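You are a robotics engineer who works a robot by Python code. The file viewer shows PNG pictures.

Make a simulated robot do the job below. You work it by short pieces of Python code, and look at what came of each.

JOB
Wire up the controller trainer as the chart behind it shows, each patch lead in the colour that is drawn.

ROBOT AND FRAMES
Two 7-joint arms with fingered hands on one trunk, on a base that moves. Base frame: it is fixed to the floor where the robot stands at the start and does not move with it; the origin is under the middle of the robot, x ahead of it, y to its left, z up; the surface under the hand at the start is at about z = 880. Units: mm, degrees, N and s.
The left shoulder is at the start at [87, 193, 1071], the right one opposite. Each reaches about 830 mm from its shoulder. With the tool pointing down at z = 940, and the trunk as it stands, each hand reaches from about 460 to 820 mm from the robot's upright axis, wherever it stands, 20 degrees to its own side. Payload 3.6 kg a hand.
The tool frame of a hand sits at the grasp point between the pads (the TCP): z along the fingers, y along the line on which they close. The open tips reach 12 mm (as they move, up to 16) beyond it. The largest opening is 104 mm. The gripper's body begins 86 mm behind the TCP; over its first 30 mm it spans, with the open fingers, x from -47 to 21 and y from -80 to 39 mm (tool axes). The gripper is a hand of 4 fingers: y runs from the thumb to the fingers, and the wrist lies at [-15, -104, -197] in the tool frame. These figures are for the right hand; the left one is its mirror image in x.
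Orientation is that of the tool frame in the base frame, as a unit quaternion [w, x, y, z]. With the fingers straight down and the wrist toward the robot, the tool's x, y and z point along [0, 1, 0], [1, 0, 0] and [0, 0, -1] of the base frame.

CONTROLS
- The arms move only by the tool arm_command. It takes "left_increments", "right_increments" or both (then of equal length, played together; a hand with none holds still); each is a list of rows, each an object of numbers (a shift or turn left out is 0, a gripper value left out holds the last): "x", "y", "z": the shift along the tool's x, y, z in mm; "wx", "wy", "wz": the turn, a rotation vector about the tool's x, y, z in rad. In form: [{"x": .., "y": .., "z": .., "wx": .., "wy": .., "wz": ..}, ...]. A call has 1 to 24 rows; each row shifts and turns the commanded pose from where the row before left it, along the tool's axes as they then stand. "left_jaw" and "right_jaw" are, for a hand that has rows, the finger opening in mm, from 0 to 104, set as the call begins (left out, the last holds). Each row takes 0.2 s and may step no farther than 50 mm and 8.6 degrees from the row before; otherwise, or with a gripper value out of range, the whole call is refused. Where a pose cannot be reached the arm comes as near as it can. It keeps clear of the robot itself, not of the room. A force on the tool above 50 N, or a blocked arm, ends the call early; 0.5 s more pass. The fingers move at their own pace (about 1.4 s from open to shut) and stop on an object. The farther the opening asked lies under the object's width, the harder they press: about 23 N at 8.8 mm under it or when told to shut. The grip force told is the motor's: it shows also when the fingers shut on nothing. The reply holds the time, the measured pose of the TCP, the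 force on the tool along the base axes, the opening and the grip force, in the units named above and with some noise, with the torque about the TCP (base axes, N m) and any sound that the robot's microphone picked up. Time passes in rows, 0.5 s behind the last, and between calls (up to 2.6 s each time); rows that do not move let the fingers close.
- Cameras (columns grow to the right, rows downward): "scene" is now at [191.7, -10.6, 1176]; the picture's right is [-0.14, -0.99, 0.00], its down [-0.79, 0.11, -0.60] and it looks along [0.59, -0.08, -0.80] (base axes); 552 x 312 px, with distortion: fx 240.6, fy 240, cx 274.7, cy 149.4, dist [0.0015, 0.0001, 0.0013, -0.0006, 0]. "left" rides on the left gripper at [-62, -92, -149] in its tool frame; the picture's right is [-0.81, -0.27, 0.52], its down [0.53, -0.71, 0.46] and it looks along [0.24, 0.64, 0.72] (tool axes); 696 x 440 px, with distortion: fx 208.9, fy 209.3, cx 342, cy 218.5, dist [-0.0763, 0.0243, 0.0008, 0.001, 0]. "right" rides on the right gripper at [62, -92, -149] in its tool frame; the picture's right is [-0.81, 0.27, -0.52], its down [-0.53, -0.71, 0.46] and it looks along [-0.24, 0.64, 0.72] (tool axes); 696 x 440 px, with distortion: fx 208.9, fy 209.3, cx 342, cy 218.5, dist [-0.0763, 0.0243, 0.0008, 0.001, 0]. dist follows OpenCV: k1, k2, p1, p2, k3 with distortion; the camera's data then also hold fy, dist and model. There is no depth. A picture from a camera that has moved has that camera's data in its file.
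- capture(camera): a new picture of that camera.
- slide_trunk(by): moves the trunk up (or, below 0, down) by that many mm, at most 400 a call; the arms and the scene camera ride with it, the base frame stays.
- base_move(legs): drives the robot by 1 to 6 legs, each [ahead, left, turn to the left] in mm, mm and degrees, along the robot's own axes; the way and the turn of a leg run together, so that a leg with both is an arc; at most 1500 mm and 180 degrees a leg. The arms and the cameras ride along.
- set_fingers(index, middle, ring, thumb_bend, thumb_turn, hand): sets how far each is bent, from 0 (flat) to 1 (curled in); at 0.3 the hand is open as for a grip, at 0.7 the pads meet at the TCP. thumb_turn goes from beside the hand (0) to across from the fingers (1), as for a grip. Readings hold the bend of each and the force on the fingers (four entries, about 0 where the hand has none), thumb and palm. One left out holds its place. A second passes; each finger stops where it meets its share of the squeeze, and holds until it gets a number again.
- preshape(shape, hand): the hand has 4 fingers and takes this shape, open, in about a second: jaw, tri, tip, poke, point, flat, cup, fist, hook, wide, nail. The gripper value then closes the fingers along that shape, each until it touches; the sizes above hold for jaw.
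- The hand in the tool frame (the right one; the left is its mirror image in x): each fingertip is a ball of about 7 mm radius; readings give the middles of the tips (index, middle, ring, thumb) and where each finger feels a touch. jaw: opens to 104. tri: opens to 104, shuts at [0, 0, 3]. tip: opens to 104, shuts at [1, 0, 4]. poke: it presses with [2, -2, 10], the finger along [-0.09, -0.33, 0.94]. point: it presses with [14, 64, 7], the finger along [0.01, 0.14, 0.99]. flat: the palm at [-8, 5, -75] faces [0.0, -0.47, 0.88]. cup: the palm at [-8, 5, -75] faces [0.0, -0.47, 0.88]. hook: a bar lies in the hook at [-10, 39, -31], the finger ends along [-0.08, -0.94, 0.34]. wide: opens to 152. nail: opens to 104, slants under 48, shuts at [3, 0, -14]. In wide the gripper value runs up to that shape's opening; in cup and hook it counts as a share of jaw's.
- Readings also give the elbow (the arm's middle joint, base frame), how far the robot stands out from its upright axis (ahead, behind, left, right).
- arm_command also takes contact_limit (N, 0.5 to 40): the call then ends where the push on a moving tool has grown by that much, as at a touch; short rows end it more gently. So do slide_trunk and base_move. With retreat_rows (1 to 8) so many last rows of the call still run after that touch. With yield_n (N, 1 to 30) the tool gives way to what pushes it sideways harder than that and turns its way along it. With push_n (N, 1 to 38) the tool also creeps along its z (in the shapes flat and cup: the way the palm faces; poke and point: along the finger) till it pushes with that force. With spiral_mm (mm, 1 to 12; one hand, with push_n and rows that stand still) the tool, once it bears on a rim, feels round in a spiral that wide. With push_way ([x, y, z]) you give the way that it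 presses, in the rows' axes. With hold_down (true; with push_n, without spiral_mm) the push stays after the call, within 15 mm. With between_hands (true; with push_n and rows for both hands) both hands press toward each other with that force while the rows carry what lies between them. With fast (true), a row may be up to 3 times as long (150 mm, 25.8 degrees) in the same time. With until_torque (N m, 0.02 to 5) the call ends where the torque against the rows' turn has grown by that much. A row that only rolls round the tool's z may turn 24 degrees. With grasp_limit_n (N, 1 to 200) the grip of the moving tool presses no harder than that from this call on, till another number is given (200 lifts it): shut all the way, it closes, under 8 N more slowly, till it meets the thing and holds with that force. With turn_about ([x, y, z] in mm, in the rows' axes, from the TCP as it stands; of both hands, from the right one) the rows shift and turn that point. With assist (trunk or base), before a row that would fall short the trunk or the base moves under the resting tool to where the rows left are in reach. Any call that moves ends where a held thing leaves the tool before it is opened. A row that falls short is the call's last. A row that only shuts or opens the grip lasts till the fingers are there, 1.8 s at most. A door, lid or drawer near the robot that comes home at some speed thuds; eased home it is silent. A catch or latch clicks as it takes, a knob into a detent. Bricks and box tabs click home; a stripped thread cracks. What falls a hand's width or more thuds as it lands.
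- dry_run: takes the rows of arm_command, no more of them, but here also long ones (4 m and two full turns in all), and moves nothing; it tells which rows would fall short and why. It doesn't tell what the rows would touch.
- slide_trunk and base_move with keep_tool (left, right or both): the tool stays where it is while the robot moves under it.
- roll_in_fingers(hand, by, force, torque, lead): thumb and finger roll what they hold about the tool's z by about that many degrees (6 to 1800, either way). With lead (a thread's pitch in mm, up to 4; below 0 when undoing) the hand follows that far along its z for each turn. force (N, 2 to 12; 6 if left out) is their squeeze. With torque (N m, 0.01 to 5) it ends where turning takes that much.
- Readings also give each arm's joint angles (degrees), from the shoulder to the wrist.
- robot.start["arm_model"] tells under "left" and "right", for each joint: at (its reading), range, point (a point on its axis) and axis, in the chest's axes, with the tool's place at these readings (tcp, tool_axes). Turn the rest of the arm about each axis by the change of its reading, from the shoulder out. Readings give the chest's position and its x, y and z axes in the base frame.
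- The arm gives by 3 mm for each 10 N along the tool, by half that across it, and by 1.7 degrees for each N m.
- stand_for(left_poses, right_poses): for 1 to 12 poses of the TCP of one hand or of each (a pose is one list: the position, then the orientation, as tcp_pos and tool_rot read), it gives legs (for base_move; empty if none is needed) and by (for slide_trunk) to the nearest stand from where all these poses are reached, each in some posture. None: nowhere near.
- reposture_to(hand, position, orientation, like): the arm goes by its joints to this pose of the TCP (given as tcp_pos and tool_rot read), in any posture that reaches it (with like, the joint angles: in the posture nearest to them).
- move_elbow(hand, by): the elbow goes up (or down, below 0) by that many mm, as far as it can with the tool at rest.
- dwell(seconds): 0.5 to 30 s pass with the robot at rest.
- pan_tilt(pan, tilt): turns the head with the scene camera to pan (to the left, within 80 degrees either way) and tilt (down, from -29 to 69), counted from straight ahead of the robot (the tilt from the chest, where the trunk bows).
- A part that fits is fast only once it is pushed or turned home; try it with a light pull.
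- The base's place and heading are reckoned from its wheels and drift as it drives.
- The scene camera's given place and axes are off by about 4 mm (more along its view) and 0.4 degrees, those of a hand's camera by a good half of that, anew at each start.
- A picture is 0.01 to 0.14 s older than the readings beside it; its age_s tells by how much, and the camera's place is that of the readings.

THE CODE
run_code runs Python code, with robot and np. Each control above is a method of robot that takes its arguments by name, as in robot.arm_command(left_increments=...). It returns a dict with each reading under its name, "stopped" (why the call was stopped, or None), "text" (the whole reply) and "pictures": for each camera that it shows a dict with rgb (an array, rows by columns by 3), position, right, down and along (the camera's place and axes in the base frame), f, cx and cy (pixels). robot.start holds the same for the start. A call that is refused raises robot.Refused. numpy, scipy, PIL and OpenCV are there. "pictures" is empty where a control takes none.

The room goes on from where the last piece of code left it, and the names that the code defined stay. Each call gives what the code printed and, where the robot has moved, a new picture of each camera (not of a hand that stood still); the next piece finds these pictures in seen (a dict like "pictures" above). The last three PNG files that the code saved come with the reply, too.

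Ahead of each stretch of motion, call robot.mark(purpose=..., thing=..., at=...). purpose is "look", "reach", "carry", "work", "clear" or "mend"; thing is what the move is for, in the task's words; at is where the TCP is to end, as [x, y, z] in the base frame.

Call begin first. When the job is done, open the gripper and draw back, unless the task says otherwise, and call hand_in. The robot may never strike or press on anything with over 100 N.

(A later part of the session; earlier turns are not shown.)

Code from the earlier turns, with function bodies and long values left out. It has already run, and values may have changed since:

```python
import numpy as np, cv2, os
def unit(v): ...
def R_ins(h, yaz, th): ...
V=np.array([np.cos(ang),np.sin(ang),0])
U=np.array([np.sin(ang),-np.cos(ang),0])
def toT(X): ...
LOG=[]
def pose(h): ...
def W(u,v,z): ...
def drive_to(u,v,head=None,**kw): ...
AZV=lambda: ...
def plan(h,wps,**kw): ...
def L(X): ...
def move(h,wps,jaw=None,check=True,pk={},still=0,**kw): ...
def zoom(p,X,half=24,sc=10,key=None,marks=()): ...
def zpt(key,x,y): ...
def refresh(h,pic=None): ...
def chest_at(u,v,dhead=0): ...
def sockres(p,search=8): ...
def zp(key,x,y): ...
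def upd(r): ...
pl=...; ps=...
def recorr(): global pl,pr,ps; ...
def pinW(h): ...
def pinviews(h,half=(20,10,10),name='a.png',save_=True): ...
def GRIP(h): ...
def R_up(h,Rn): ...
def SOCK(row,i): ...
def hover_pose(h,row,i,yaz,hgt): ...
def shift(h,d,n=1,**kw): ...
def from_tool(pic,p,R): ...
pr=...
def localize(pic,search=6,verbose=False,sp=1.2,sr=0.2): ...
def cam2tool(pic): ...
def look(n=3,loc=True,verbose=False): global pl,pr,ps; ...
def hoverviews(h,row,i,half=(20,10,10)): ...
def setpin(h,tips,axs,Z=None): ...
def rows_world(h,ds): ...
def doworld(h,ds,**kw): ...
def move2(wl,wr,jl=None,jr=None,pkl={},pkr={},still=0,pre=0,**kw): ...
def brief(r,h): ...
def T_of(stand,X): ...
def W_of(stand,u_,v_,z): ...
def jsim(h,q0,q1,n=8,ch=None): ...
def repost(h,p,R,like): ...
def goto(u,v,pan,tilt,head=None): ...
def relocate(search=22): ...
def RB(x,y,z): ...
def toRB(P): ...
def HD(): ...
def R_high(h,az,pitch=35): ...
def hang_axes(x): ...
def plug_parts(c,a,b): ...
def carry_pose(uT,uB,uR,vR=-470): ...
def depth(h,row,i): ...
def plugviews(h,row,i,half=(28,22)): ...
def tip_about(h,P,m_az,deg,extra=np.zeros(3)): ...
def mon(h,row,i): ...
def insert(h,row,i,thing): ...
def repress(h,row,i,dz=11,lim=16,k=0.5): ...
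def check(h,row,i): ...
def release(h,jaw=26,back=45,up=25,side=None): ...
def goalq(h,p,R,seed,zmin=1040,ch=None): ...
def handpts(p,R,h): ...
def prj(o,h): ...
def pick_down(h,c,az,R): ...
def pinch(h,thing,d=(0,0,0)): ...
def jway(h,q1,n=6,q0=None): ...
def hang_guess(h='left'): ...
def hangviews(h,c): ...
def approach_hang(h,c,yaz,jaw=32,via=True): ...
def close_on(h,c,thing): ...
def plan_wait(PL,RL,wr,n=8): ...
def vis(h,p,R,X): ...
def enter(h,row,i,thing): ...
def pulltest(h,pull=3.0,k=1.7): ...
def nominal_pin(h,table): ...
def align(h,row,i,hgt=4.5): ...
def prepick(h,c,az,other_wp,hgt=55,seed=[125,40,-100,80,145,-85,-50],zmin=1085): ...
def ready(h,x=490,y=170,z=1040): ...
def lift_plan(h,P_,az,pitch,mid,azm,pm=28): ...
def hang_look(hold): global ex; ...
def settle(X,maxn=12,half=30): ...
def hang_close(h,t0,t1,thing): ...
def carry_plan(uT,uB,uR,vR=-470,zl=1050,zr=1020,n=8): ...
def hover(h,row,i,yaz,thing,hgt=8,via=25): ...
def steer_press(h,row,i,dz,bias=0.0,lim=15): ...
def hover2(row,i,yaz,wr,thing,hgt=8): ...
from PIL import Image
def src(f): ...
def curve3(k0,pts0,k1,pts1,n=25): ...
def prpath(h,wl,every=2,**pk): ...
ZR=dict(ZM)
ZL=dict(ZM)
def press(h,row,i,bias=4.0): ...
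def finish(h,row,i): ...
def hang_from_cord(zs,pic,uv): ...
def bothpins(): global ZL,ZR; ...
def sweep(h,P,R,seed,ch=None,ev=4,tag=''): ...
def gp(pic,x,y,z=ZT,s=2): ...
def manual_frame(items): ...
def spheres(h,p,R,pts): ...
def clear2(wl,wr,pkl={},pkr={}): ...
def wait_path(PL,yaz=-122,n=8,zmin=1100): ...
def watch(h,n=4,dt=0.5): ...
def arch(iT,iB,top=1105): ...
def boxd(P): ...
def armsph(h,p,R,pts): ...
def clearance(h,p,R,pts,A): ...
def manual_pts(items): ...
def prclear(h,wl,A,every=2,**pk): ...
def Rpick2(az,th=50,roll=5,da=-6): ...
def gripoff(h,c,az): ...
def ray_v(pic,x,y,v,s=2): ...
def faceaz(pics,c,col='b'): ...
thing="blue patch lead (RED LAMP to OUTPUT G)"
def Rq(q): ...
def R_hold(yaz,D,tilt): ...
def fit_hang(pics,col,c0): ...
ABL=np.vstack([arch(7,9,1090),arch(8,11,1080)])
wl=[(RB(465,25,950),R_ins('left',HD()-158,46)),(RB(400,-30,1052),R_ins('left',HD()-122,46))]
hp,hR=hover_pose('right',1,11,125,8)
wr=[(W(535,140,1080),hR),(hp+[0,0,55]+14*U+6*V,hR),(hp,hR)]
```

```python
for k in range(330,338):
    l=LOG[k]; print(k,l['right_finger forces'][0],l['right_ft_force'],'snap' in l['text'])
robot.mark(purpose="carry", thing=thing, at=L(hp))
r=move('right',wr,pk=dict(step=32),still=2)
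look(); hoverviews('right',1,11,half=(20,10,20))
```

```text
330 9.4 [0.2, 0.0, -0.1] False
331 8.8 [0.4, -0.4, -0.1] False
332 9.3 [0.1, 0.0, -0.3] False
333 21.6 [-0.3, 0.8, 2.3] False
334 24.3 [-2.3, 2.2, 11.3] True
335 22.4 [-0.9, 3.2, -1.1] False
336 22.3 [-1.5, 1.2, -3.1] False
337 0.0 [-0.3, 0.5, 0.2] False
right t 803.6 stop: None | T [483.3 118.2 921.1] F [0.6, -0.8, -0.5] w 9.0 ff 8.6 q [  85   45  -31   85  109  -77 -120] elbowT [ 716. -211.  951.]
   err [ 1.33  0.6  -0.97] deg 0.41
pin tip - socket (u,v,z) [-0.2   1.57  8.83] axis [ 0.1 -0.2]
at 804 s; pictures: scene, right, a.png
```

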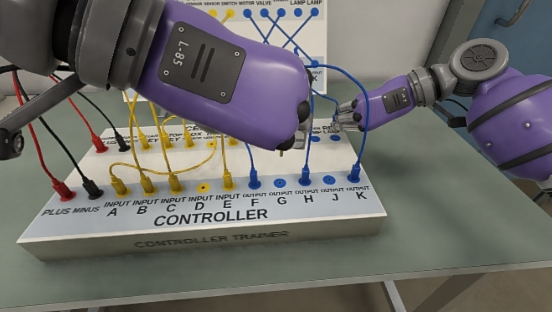

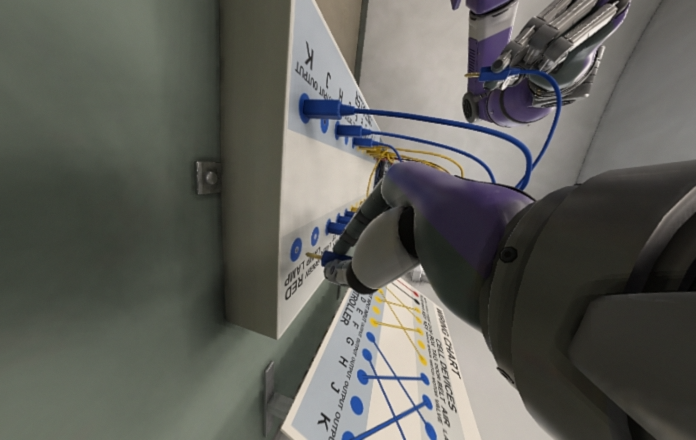

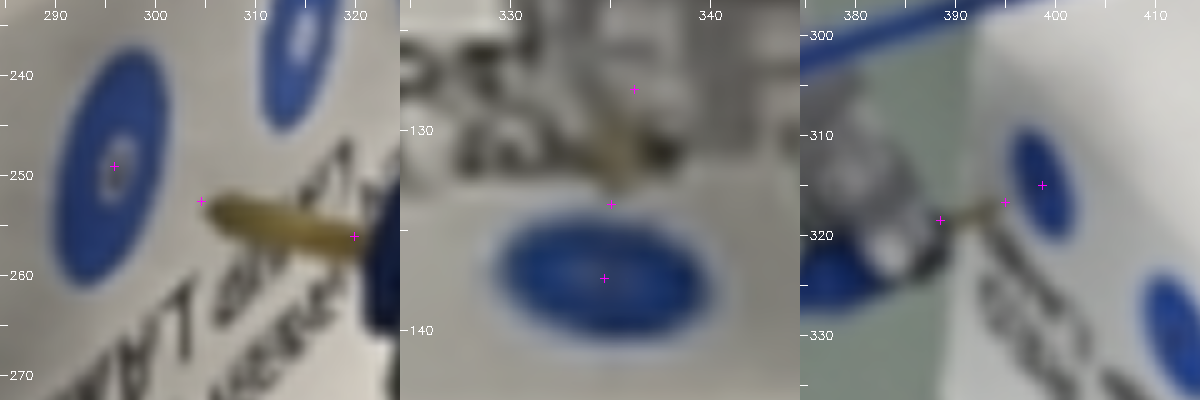

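```python
setpin('right',[(204,209),(616,193),(1003,206)],[(360,243),None,(945,221)])
t,a=pinW('right'); print(toT(t)-toT(SOCK(1,11)),np.degrees([a@U,a@V]))
for k in list(range(120,135))+list(range(329,338)):
    l=LOG[k]; print(k,l['time'],l['right_tcp_pos'][2],l['right_finger forces'][0],l['right_grasp_force'],l['right_ft_force'],'snap' in l['text'],(l['stopped'] or '')[:40])
```

```text
right tip T [484.   122.21 890.13] [array([0., 0.]), array([-0.2,  0.2]), array([-0.1, -0.1])] axis uv [0.1 0.4] plane res [0.0, 0.0] tool (array([24.77, -2.56, 21.66]), array([0.8, 0. , 0.6])) dir from grip [ 0.8  -0.01  0.6 ]
[0.   2.21 9.24] [0.06 0.43]
120 280.7 831.4 9.7 10.1 [-1.0, -1.0, -0.5] False 
121 286.2 1381.4 9.4 10.1 [0.1, -0.2, -0.1] False 
122 290.3 1381.3 8.7 10.4 [0.0, 0.7, 0.2] False 
123 291.5 1381.3 8.8 10.5 [-0.1, -0.8, -0.1] False 
124 292.3 1381.4 9.2 10.7 [0.1, -0.1, -0.6] False 
125 293.1 1381.4 9.2 10.5 [-0.2, -0.3, -0.9] False 
126 293.9 1381.3 9.2 10.4 [-0.6, 0.1, -0.7] False 
127 294.7 1381.4 9.5 10.1 [0.0, -0.2, -0.3] False 
128 295.5 1381.4 9.5 10.3 [-0.1, -0.4, -0.2] False 
129 296.2 1381.3 9.6 10.1 [0.0, 0.1, 0.9] False 
130 297.0 1381.3 9.5 10.4 [0.6, 0.0, 0.0] False 
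131 301.8 1381.3 9.5 9.9 [-0.7, -0.8, -0.6] False 
132 304.5 1381.3 9.5 10.8 [-1.0, -0.7, -0.2] False 
133 305.1 1381.3 9.5 9.9 [-1.0, -0.1, 0.1] False 
134 307.2 1381.2 9.5 10.8 [-0.5, 0.1, -0.1] False 
329 718.5 1170.9 9.4 10.3 [-0.8, 0.0, 0.8] False 
330 723.8 1171.2 9.4 10.3 [0.2, 0.0, -0.1] False 
331 726.8 922.4 8.8 10.6 [0.4, -0.4, -0.1] False 
332 727.6 918.0 9.3 10.3 [0.1, 0.0, -0.3] False 
333 730.1 905.3 21.6 23.3 [-0.3, 0.8, 2.3] False 
334 732.2 895.9 24.3 23.1 [-2.3, 2.2, 11.3] True 
335 733.3 897.4 22.4 22.9 [-0.9, 3.2, -1.1] False 
336 734.0 897.9 22.3 23.2 [-1.5, 1.2, -3.1] False 
337 735.9 929.2 0.0 0.1 [-0.3, 0.5, 0.2] False
at 804 s; pictures: none, as the robot has not moved
```

```python
ok=insert('right',1,11,thing); print(ok)
```

```text
correct -0.004920228751606889 -2.2072477711326632 -9.244970586702607 tilt [0.06 0.43]
right t 804.7 stop: None | T [483.3 117.  917. ] F [0.4, 0.1, -0.8] w 8.8 ff 8.5 q [  85   45  -31   86  109  -77 -120] elbowT [ 720. -211.  949.]
   err [ 0.46  0.08 -0.19] deg 0.23
then -0.3185980106409738 -0.019024878671695434 -3.745369698811942
t 806.7 stop stopped in row 7 (right hand): the force on the tool changed by as muc | moved uvz [-0.37 -3.45 -7.5 ] F uvz [ 0.7  -0.12  2.1 ] Tq [0.01, -0.04, 0.01] w 8.3 ff 18.5 19.0
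pin tip - socket (u,v,z) [ 1.3  -2.68 -5.2 ] axis [0.2 0. ]
   F(e,y,z) [-0.5 -0.5  2.1] M(e,y) [-0.   -0.04] idx [2.2 8.  2.8] thumb [  0.3 -12.7   3.1] grip [ 1.4 -3.6 24.8]
t 808.7 stop  | moved uvz [  4.47   2.14 -17.1 ] F uvz [ 1.57 -1.97  7.  ] Tq [0.03, -0.02, 0.02] w 8.0 ff 22.5 21.9
EXTRA ['heard: snap']
   F(e,y,z) [-2.5 -0.2  7. ] M(e,y) [ 0.01 -0.03] idx [1.  8.9 3.2] thumb [ -0.8 -11.2   1.3] grip [ 3.5 -3.8 10.8]
t 809.7 stop  | moved uvz [0.69 0.2  1.6 ] F uvz [-0.45 -2.38  0.3 ] Tq [-0.06, -0.05, 0.05] w 7.9 ff 21.1 19.8
t 810.6 stop  | moved uvz [-2.28  0.42  2.4 ] F uvz [ 0.63  0.64 -3.9 ] Tq [-0.05, -0.09, 0.02] w 7.9 ff 18.4 19.8
depth 16.893286601669615
HOLDS
True
at 811 s; pictures: scene, right, a.png
```

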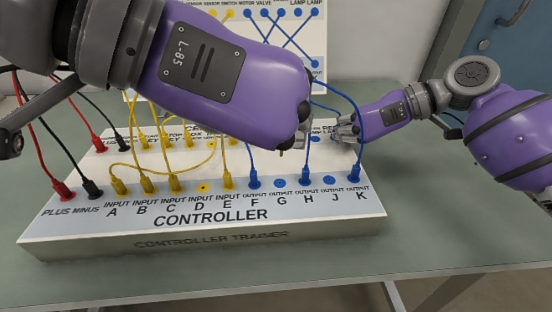

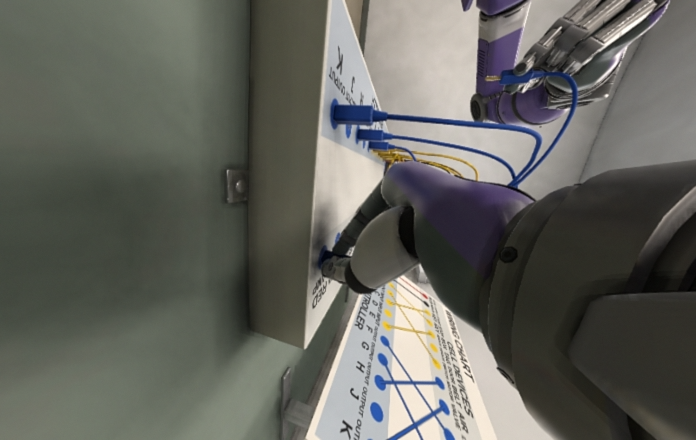

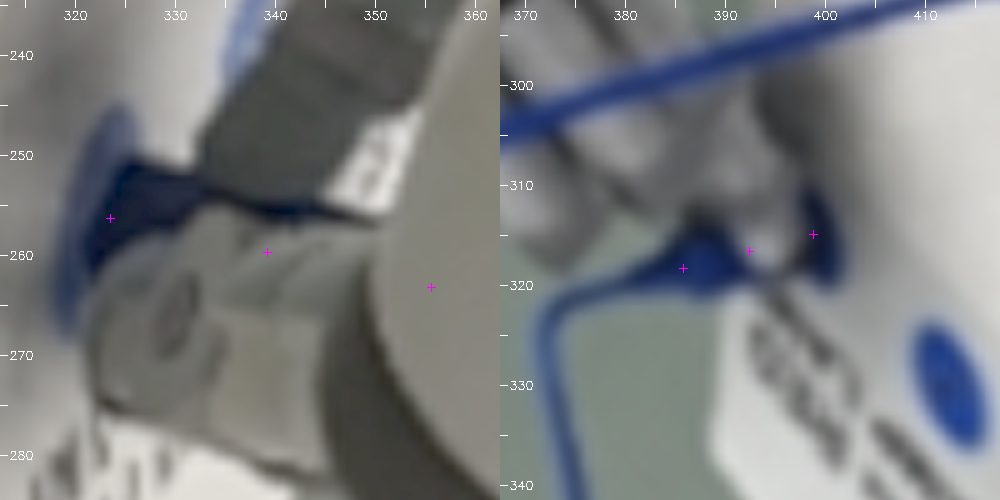

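```python
Image.fromarray(pl['rgb'][180:440,130:520]).resize((1560,1040),Image.LANCZOS).save('a.png')
Image.fromarray(ps['rgb'][0:220,200:460]).resize((1300,1100),Image.LANCZOS).save('b.png')
Image.fromarray(pr['rgb'][30:290,290:620]).resize((1320,1040),Image.LANCZOS).save('c.png')
```

```text
at 811 s; pictures: a.png, b.png, c.png
```

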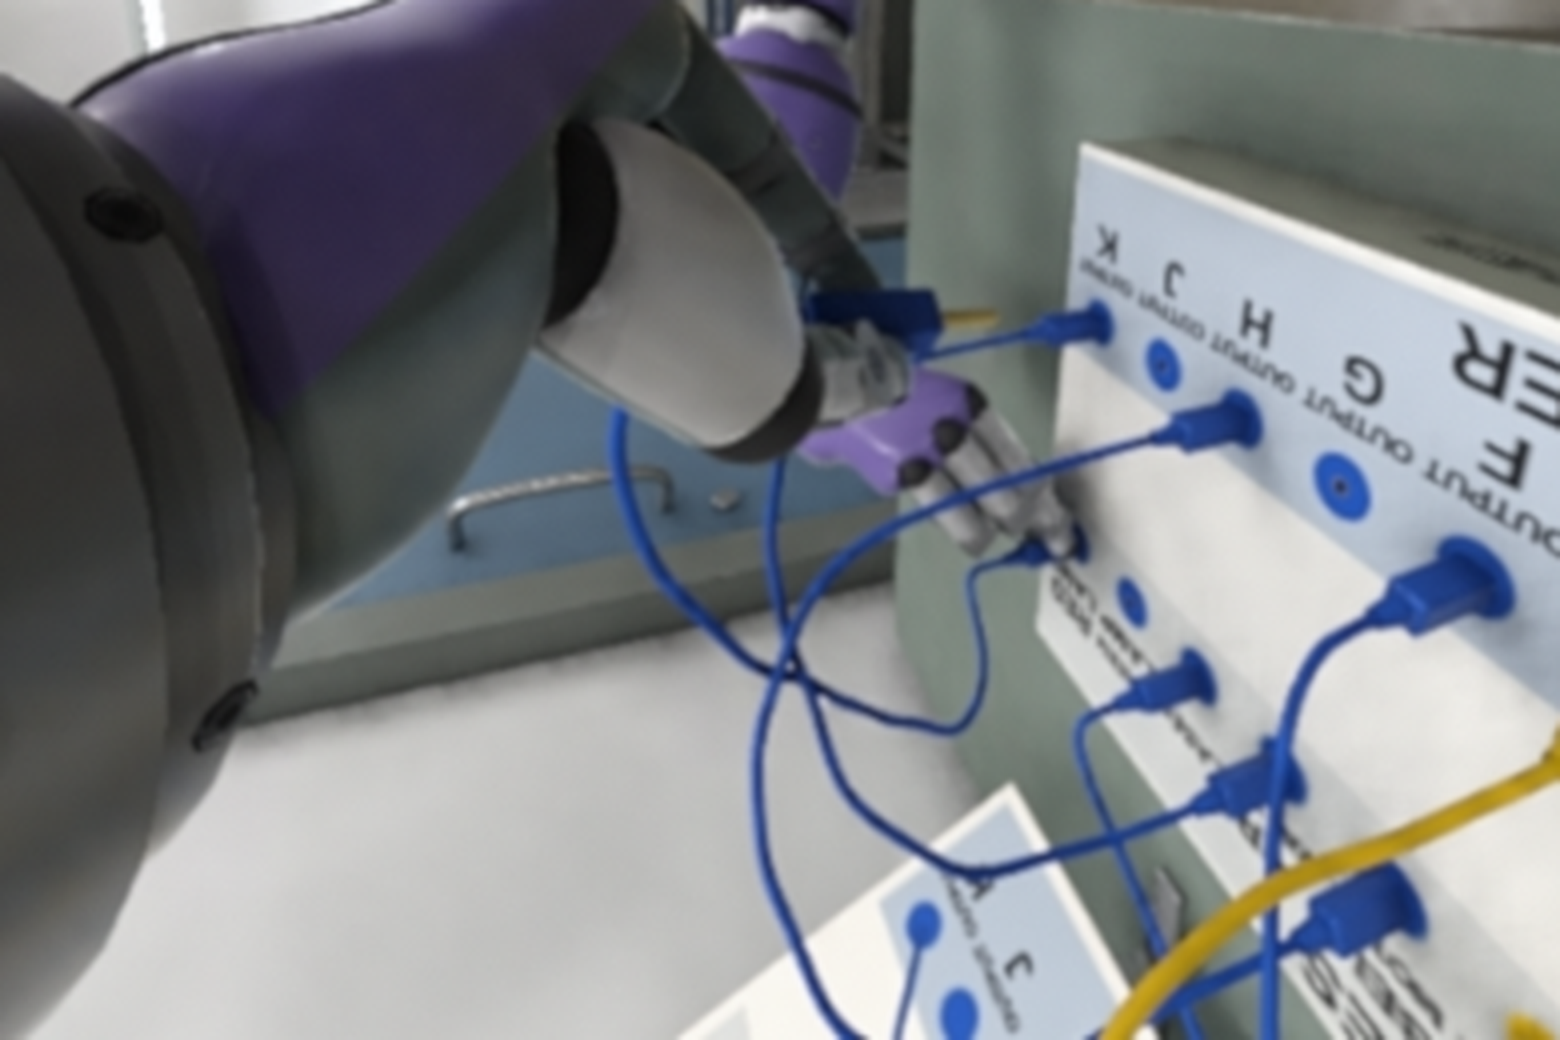

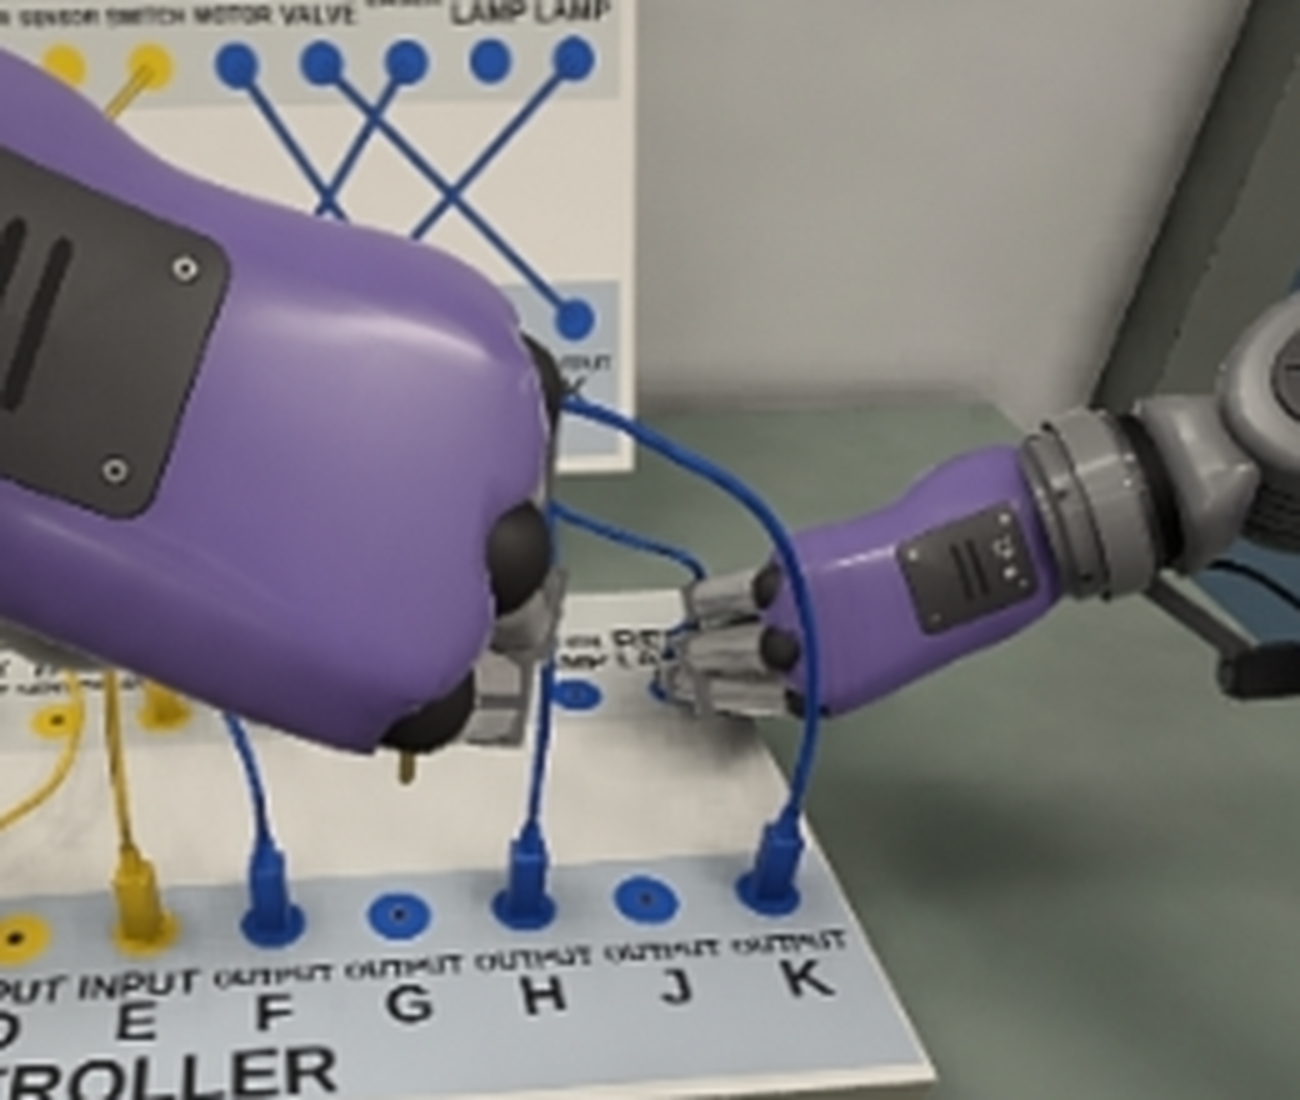

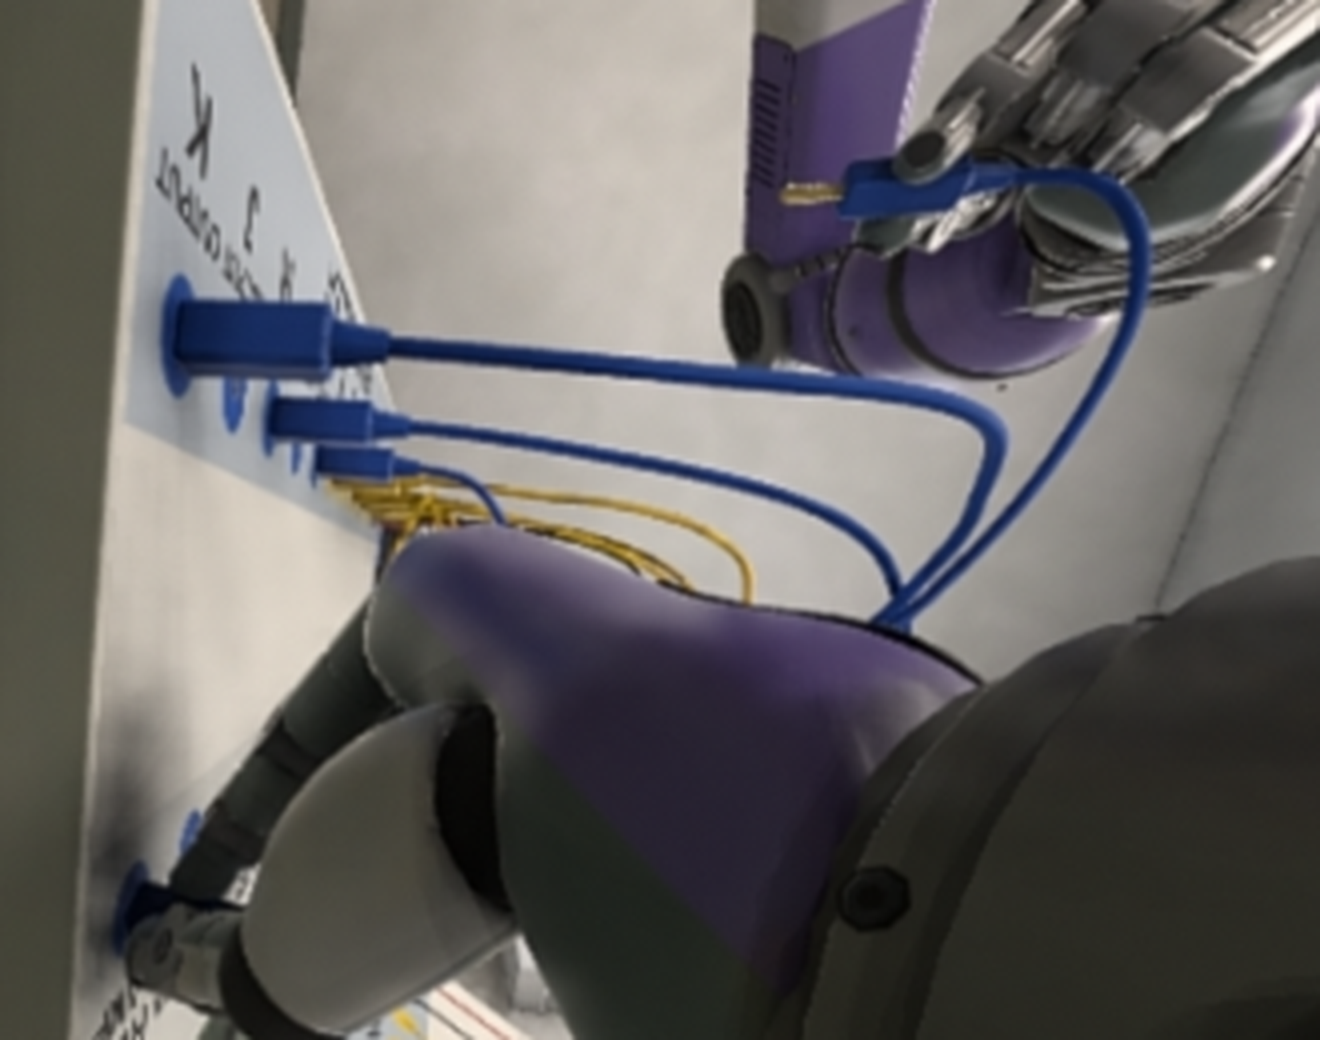

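```python
p,R=pose('right'); e=unit(np.r_[R[:2,2],0])
wrr=[(W(580,140,990),R_ins('right',AZV()+128,46))]
prclear('right',[(p-24*e+[0,0,16]+10*U,R)]+wrr,ABL,step=25)
hp,hR=hover_pose('left',0,8,-97,8); print(toT(hp),np.degrees(np.arccos(-hR[2,2])))
AL=np.vstack([arch(7,9,1070),arch(4,6,1070),arch(6,3,1070),arch(2,4,1070),arch(1,1,1090),arch(0,0,1090)])
for yaz in (-97,-105):
    hp,hR=hover_pose('left',0,8,yaz,8)
    prclear('left',[(hp+[0,0,45]-22*V,hR),(hp,hR)],AL,step=25); print()
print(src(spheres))
```

```text
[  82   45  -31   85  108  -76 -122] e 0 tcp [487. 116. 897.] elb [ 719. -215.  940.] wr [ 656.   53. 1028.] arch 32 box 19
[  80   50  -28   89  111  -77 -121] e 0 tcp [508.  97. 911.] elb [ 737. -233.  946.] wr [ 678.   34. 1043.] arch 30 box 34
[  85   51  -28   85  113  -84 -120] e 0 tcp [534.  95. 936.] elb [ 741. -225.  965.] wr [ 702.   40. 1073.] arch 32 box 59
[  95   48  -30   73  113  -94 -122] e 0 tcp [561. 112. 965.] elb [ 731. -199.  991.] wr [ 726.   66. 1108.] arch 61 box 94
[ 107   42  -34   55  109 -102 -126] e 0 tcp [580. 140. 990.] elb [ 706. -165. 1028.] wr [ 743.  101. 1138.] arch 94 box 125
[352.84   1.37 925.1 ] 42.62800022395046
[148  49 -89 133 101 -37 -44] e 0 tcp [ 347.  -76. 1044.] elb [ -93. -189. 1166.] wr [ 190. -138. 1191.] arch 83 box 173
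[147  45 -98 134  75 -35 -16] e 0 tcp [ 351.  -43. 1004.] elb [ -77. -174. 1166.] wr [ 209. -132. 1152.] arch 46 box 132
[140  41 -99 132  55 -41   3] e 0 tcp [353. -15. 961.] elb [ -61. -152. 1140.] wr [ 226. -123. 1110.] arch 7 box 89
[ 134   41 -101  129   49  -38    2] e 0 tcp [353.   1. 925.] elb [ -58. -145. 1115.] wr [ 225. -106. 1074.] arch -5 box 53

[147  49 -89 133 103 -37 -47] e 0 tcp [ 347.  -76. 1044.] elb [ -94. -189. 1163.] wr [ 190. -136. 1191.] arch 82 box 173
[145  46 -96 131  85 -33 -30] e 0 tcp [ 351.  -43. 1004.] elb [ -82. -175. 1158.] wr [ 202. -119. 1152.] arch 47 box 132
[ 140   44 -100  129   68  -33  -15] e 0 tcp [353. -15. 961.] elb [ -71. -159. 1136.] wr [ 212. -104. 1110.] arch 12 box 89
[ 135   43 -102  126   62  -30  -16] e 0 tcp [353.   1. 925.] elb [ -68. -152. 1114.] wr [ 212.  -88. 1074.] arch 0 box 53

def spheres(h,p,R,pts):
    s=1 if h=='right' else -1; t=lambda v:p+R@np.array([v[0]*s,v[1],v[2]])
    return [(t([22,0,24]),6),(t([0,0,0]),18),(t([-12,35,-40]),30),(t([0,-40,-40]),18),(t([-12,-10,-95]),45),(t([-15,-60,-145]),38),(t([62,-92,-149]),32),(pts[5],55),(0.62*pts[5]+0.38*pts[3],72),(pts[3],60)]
at 811 s; pictures: none, as the robot has not moved
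```

```python
robot.mark(purpose="clear", thing=thing, at=L(p-24*e+[0,0,16]+10*U))
r=release('right',jaw=30,back=24,up=16,side=10*U)
r=hover2(0,8,-99,wrr,thing)
```

```text
right t 812.4 stop: None | T [510.7  96.3 912.2] F [-0.4, 0.8, 0.8] w 30.9 ff 0.0 q [  80   50  -28   89  112  -78 -121] elbowT [ 736. -234.  946.]
[148.  48. -90. 133.  99. -36. -42.] e 0.0 0.0 elbow [ -92. -189. 1167.] wrist [ 192. -139. 1188.]
[ 135.   41. -103.  128.   51.  -35.   -1.] e 0.0 0.0 elbow [ -60. -149. 1119.] wrist [ 222. -102. 1074.]
left t 814.4 stop: None | T [350.8   2.9 925.2] F [0.2, 0.5, 0.3] w 4.4 ff 21.9 q [133  42 -99 128  53 -37  -4] elbowT [ -61. -147. 1108.]
   err [0.82 2.48 0.1 ]
right t 814.4 stop: None | T [579.3 140.1 988.7] F [-0.6, -0.2, -1.1] w 30.9 ff 0.0 q [ 107   42  -33   55  108 -103 -127] elbowT [ 701. -164. 1027.]
   err [-0.1   0.67 -1.3 ]
pin tip - socket (u,v,z) [-2.32  2.42  9.63] axis [-0.2  0.3]
at 814 s; pictures: scene, right, left, a.png
```

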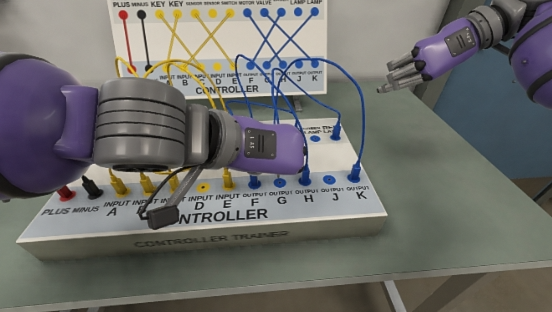

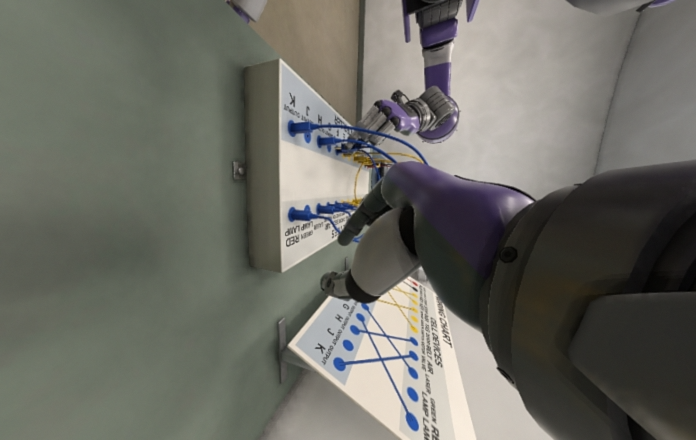

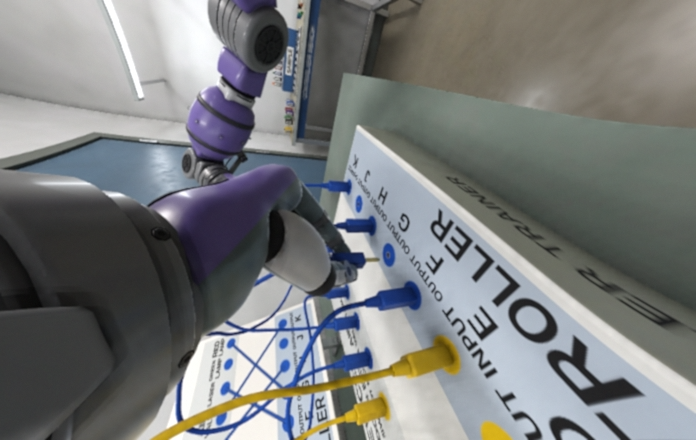

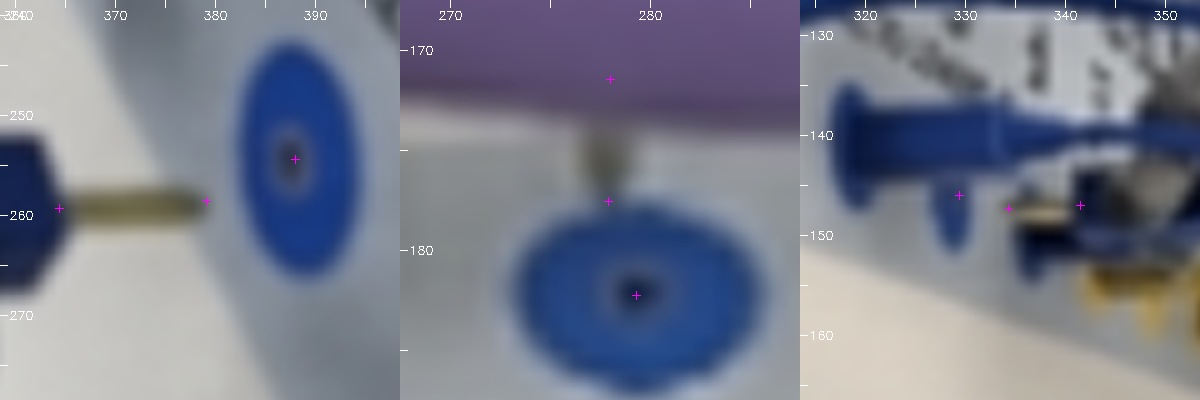

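```python
setpin('left',[(208,205),(607,199),(1008,211)],[(70,209),(603,130),None])
ok=insert('left',0,8,thing); print(ok)
```

```text
left tip T [349.54   2.87 890.23] [array([-0.,  0.]), array([-0.1,  0. ]), array([-0.1, -0.1])] axis uv [-1.2  0.3] plane res [0.4, -3.9] tool (array([-25.36,  -3.02,  26.12]), array([-0.68, -0.08,  0.73])) dir from grip [-0.73 -0.03  0.68]
correct 2.4557966150080994 -2.873381795188247 -9.344601561145737 tilt [-1.19  0.29]
left t 815.2 stop: None | T [355.1  -1.6 921.3] F [-0.1, 0.2, -0.1] w 4.4 ff 22.0 q [131  42 -99 128  51 -37  -3] elbowT [ -63. -146. 1099.]
   err [-1.51 -3.37  0.4 ] deg 0.44
then -1.113721970156536 0.9372154286681613 -5.298705001248777
t 817.0 stop  | moved uvz [ -1.32   2.1  -11.5 ] F uvz [0.66 0.42 3.1 ] Tq [-0.05, -0.02, 0.02] w 4.4 ff 22.4 21.8
pin tip - socket (u,v,z) [-0.34 -0.53 -6.02] axis [ 0.1 -0.2]
   F(e,y,z) [0.6 0.6 3.1] M(e,y) [-0.03 -0.  ] idx [-1.4  7.5  4. ] thumb [  0.1 -11.8   2.5] grip [-1.6  2.5 27.5]
t 819.0 stop  | moved uvz [ -1.02   0.75 -11.7 ] F uvz [ 3.91 -2.2  14.  ] Tq [-0.05, 0.0, -0.03] w 4.4 ff 25.8 21.8
EXTRA ['heard: snap']
   F(e,y,z) [-1.1  4.2 14. ] M(e,y) [0.05 0.02] idx [-0.7  8.2  4. ] thumb [  2.3 -10.3   2.2] grip [-1.   2.7 15.1]
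t 820.3 stop  | moved uvz [ 0.14 -1.2   0.9 ] F uvz [ 2.   -0.64  0.3 ] Tq [-0.04, 0.01, 0.01] w 4.1 ff 24.5 21.3
t 821.0 stop  | moved uvz [-0.85 -0.36  1.2 ] F uvz [ 2.71  0.6  -3.1 ] Tq [-0.01, 0.0, -0.03] w 4.1 ff 23.4 20.8
depth 16.35701616271433
HOLDS
True
at 821 s; pictures: scene, left, a.png
```

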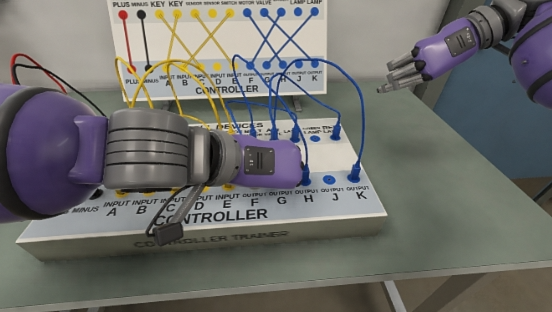

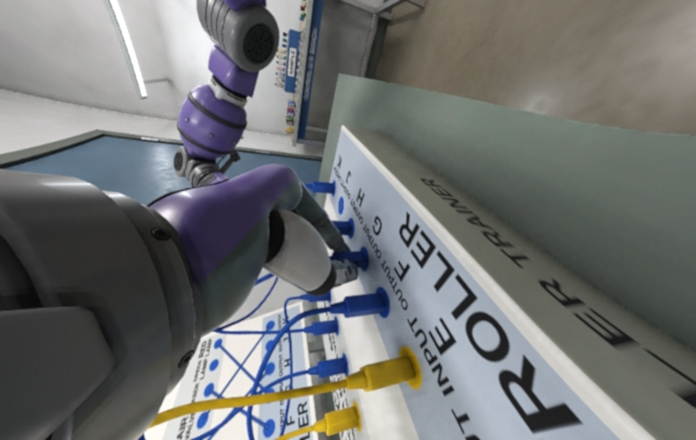

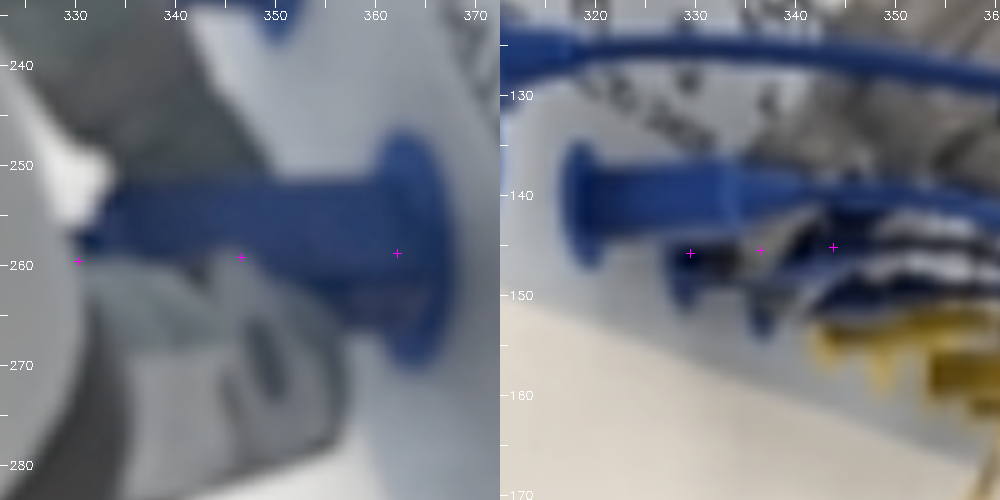

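```python
p,R=pose('left'); e=unit(np.r_[R[:2,2],0]); print('e uv',e@U,e@V)
w1=(p-50*e+[0,0,38],R)
wl=[(RB(400,130,1000),R_ins('left',HD()-128,46)),(RB(385,290,1030),R_ins('left',HD()-138,46))]
AL2=np.vstack([AL,arch(11,8,1075)])
prclear('left',[w1]+wl,AL,step=30)
d=robot.dry_run(left_increments=plan('left',[w1]+wl,step=30)[:24]); print(d['text'][:300])
wr=[(RB(590,-320,1010),R_ins('right',HD()+128,46)),(RB(470,-350,1040),R_ins('right',HD()+125,46))]
prclear('right',wr,ABL)
d=robot.dry_run(right_increments=plan('right',wr)); print(d['text'][:300])
```

```text
e uv 0.24393712326575123 0.9697910496044135
[128  43 -99 128  47 -36  -3] e 0 tcp [350.   0. 901.] elb [ -67. -150. 1084.] wr [ 216. -101. 1048.] arch -2 box 28
[131  46 -97 137  50 -41   1] e 0 tcp [342. -37. 930.] elb [ -80. -161. 1099.] wr [ 207. -138. 1077.] arch 35 box 57
[ 140   54 -100  141   67  -34  -16] e 3 tcp [317. -68. 958.] elb [-113. -198. 1127.] wr [ 172. -151. 1106.] arch 60 box 86
[ 147   69 -102  140  110  -34  -67] e 0 tcp [257. -79. 981.] elb [-160. -270. 1121.] wr [ 100. -143. 1128.] arch 68 box 110
[ 144   80  -95  132  136  -52 -101] e 0 tcp [191. -86. 999.] elb [-181. -320. 1099.] wr [  28. -126. 1147.] arch 68 box 129
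[ 145   87  -93  125  144  -66 -112] e 0 tcp [ 134.  -94. 1013.] elb [-188. -355. 1088.] wr [ -32. -122. 1161.] arch 76 box 143
[ 146   91  -92  116  148  -80 -121] e 0 tcp [  74.  -99. 1024.] elb [-191. -374. 1082.] wr [ -93. -117. 1172.] arch 71 box 154
[ 146   92  -92  107  150  -91 -127] e 0 tcp [  29. -101. 1030.] elb [-191. -378. 1081.] wr [-139. -110. 1178.] arch 72 box 160
every row is in reach
left fingertips at the last pose, as now bent (base frame): [[354.0, -75.0, 1029.0], [326.0, -46.0, 1079.0], [334.0, -48.0, 1095.0], [365.0, -58.0, 1030.0]]
[ 107   42  -33   55  108 -103 -127] e 0 tcp [580. 140. 989.] elb [ 704. -164. 1026.] wr [ 743.  101. 1136.] arch 94 box 124
[ 108   48  -31   55  111 -108 -128] e 0 tcp [ 631.  110. 1006.] elb [ 729. -185. 1034.] wr [ 795.   70. 1154.] arch 111 box 163
[ 100   59  -25   69  119 -108 -121] e 0 tcp [ 665.   50. 1027.] elb [ 769. -237. 1028.] wr [ 827.    5. 1175.] arch 127 box 198
[  86   73  -17   86  131 -102 -116] e 0 tcp [ 669.  -18. 1040.] elb [ 803. -309. 1033.] wr [ 830.  -66. 1188.] arch 140 box 210
every row is in reach
right fingertips at the last pose, as now bent (base frame): [[616.0, -633.0, 1039.0], [619.0, -673.0, 1081.0], [624.0, -671.0, 1099.0], [652.0, -661.0, 1039.0]]
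at 821 s; pictures: scene
```

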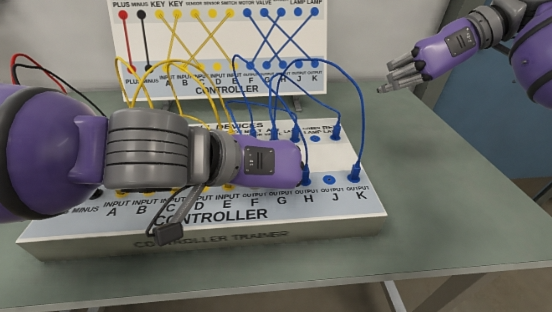

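```python
robot.mark(purpose="clear", thing=thing, at=L(wl[-1][0]))
r=release('left',jaw=30,back=50,up=38)
r=move2(wl,wr,pkl=dict(step=32),still=1)
look(n=5)
Image.fromarray(ps['rgb']).resize((1932,1092),Image.LANCZOS).save('a.png')
Image.fromarray(pr['rgb']).resize((1392,880),Image.LANCZOS).save('b.png')
Image.fromarray(pl['rgb']).resize((1392,880),Image.LANCZOS).save('c.png')
```

```text
left t 822.8 stop: None | T [339.7 -47.6 939.4] F [0.2, 1.3, -0.3] w 32.2 ff 0.0 q [132  46 -96 139  50 -42   2] elbowT [ -82. -165. 1105.]
left t 825.6 stop: None | T [  29.5 -100.8 1030.2] F [0.9, 0.0, -0.2] w 32.2 ff 0.0 q [ 138   92  -84  108  150  -90 -127] elbowT [-192. -379. 1088.]
   err [ 0.11 -0.94  0.2 ]
right t 825.6 stop: None | T [ 669.8  -19.7 1040.7] F [-0.4, 0.0, 0.1] w 30.9 ff 0.0 q [  86   74  -19   85  132 -101 -118] elbowT [ 804. -314. 1041.]
   err [-1.53 -1.5   0.7 ]
at 826 s; pictures: scene, right, left, a.png, b.png, c.png
```

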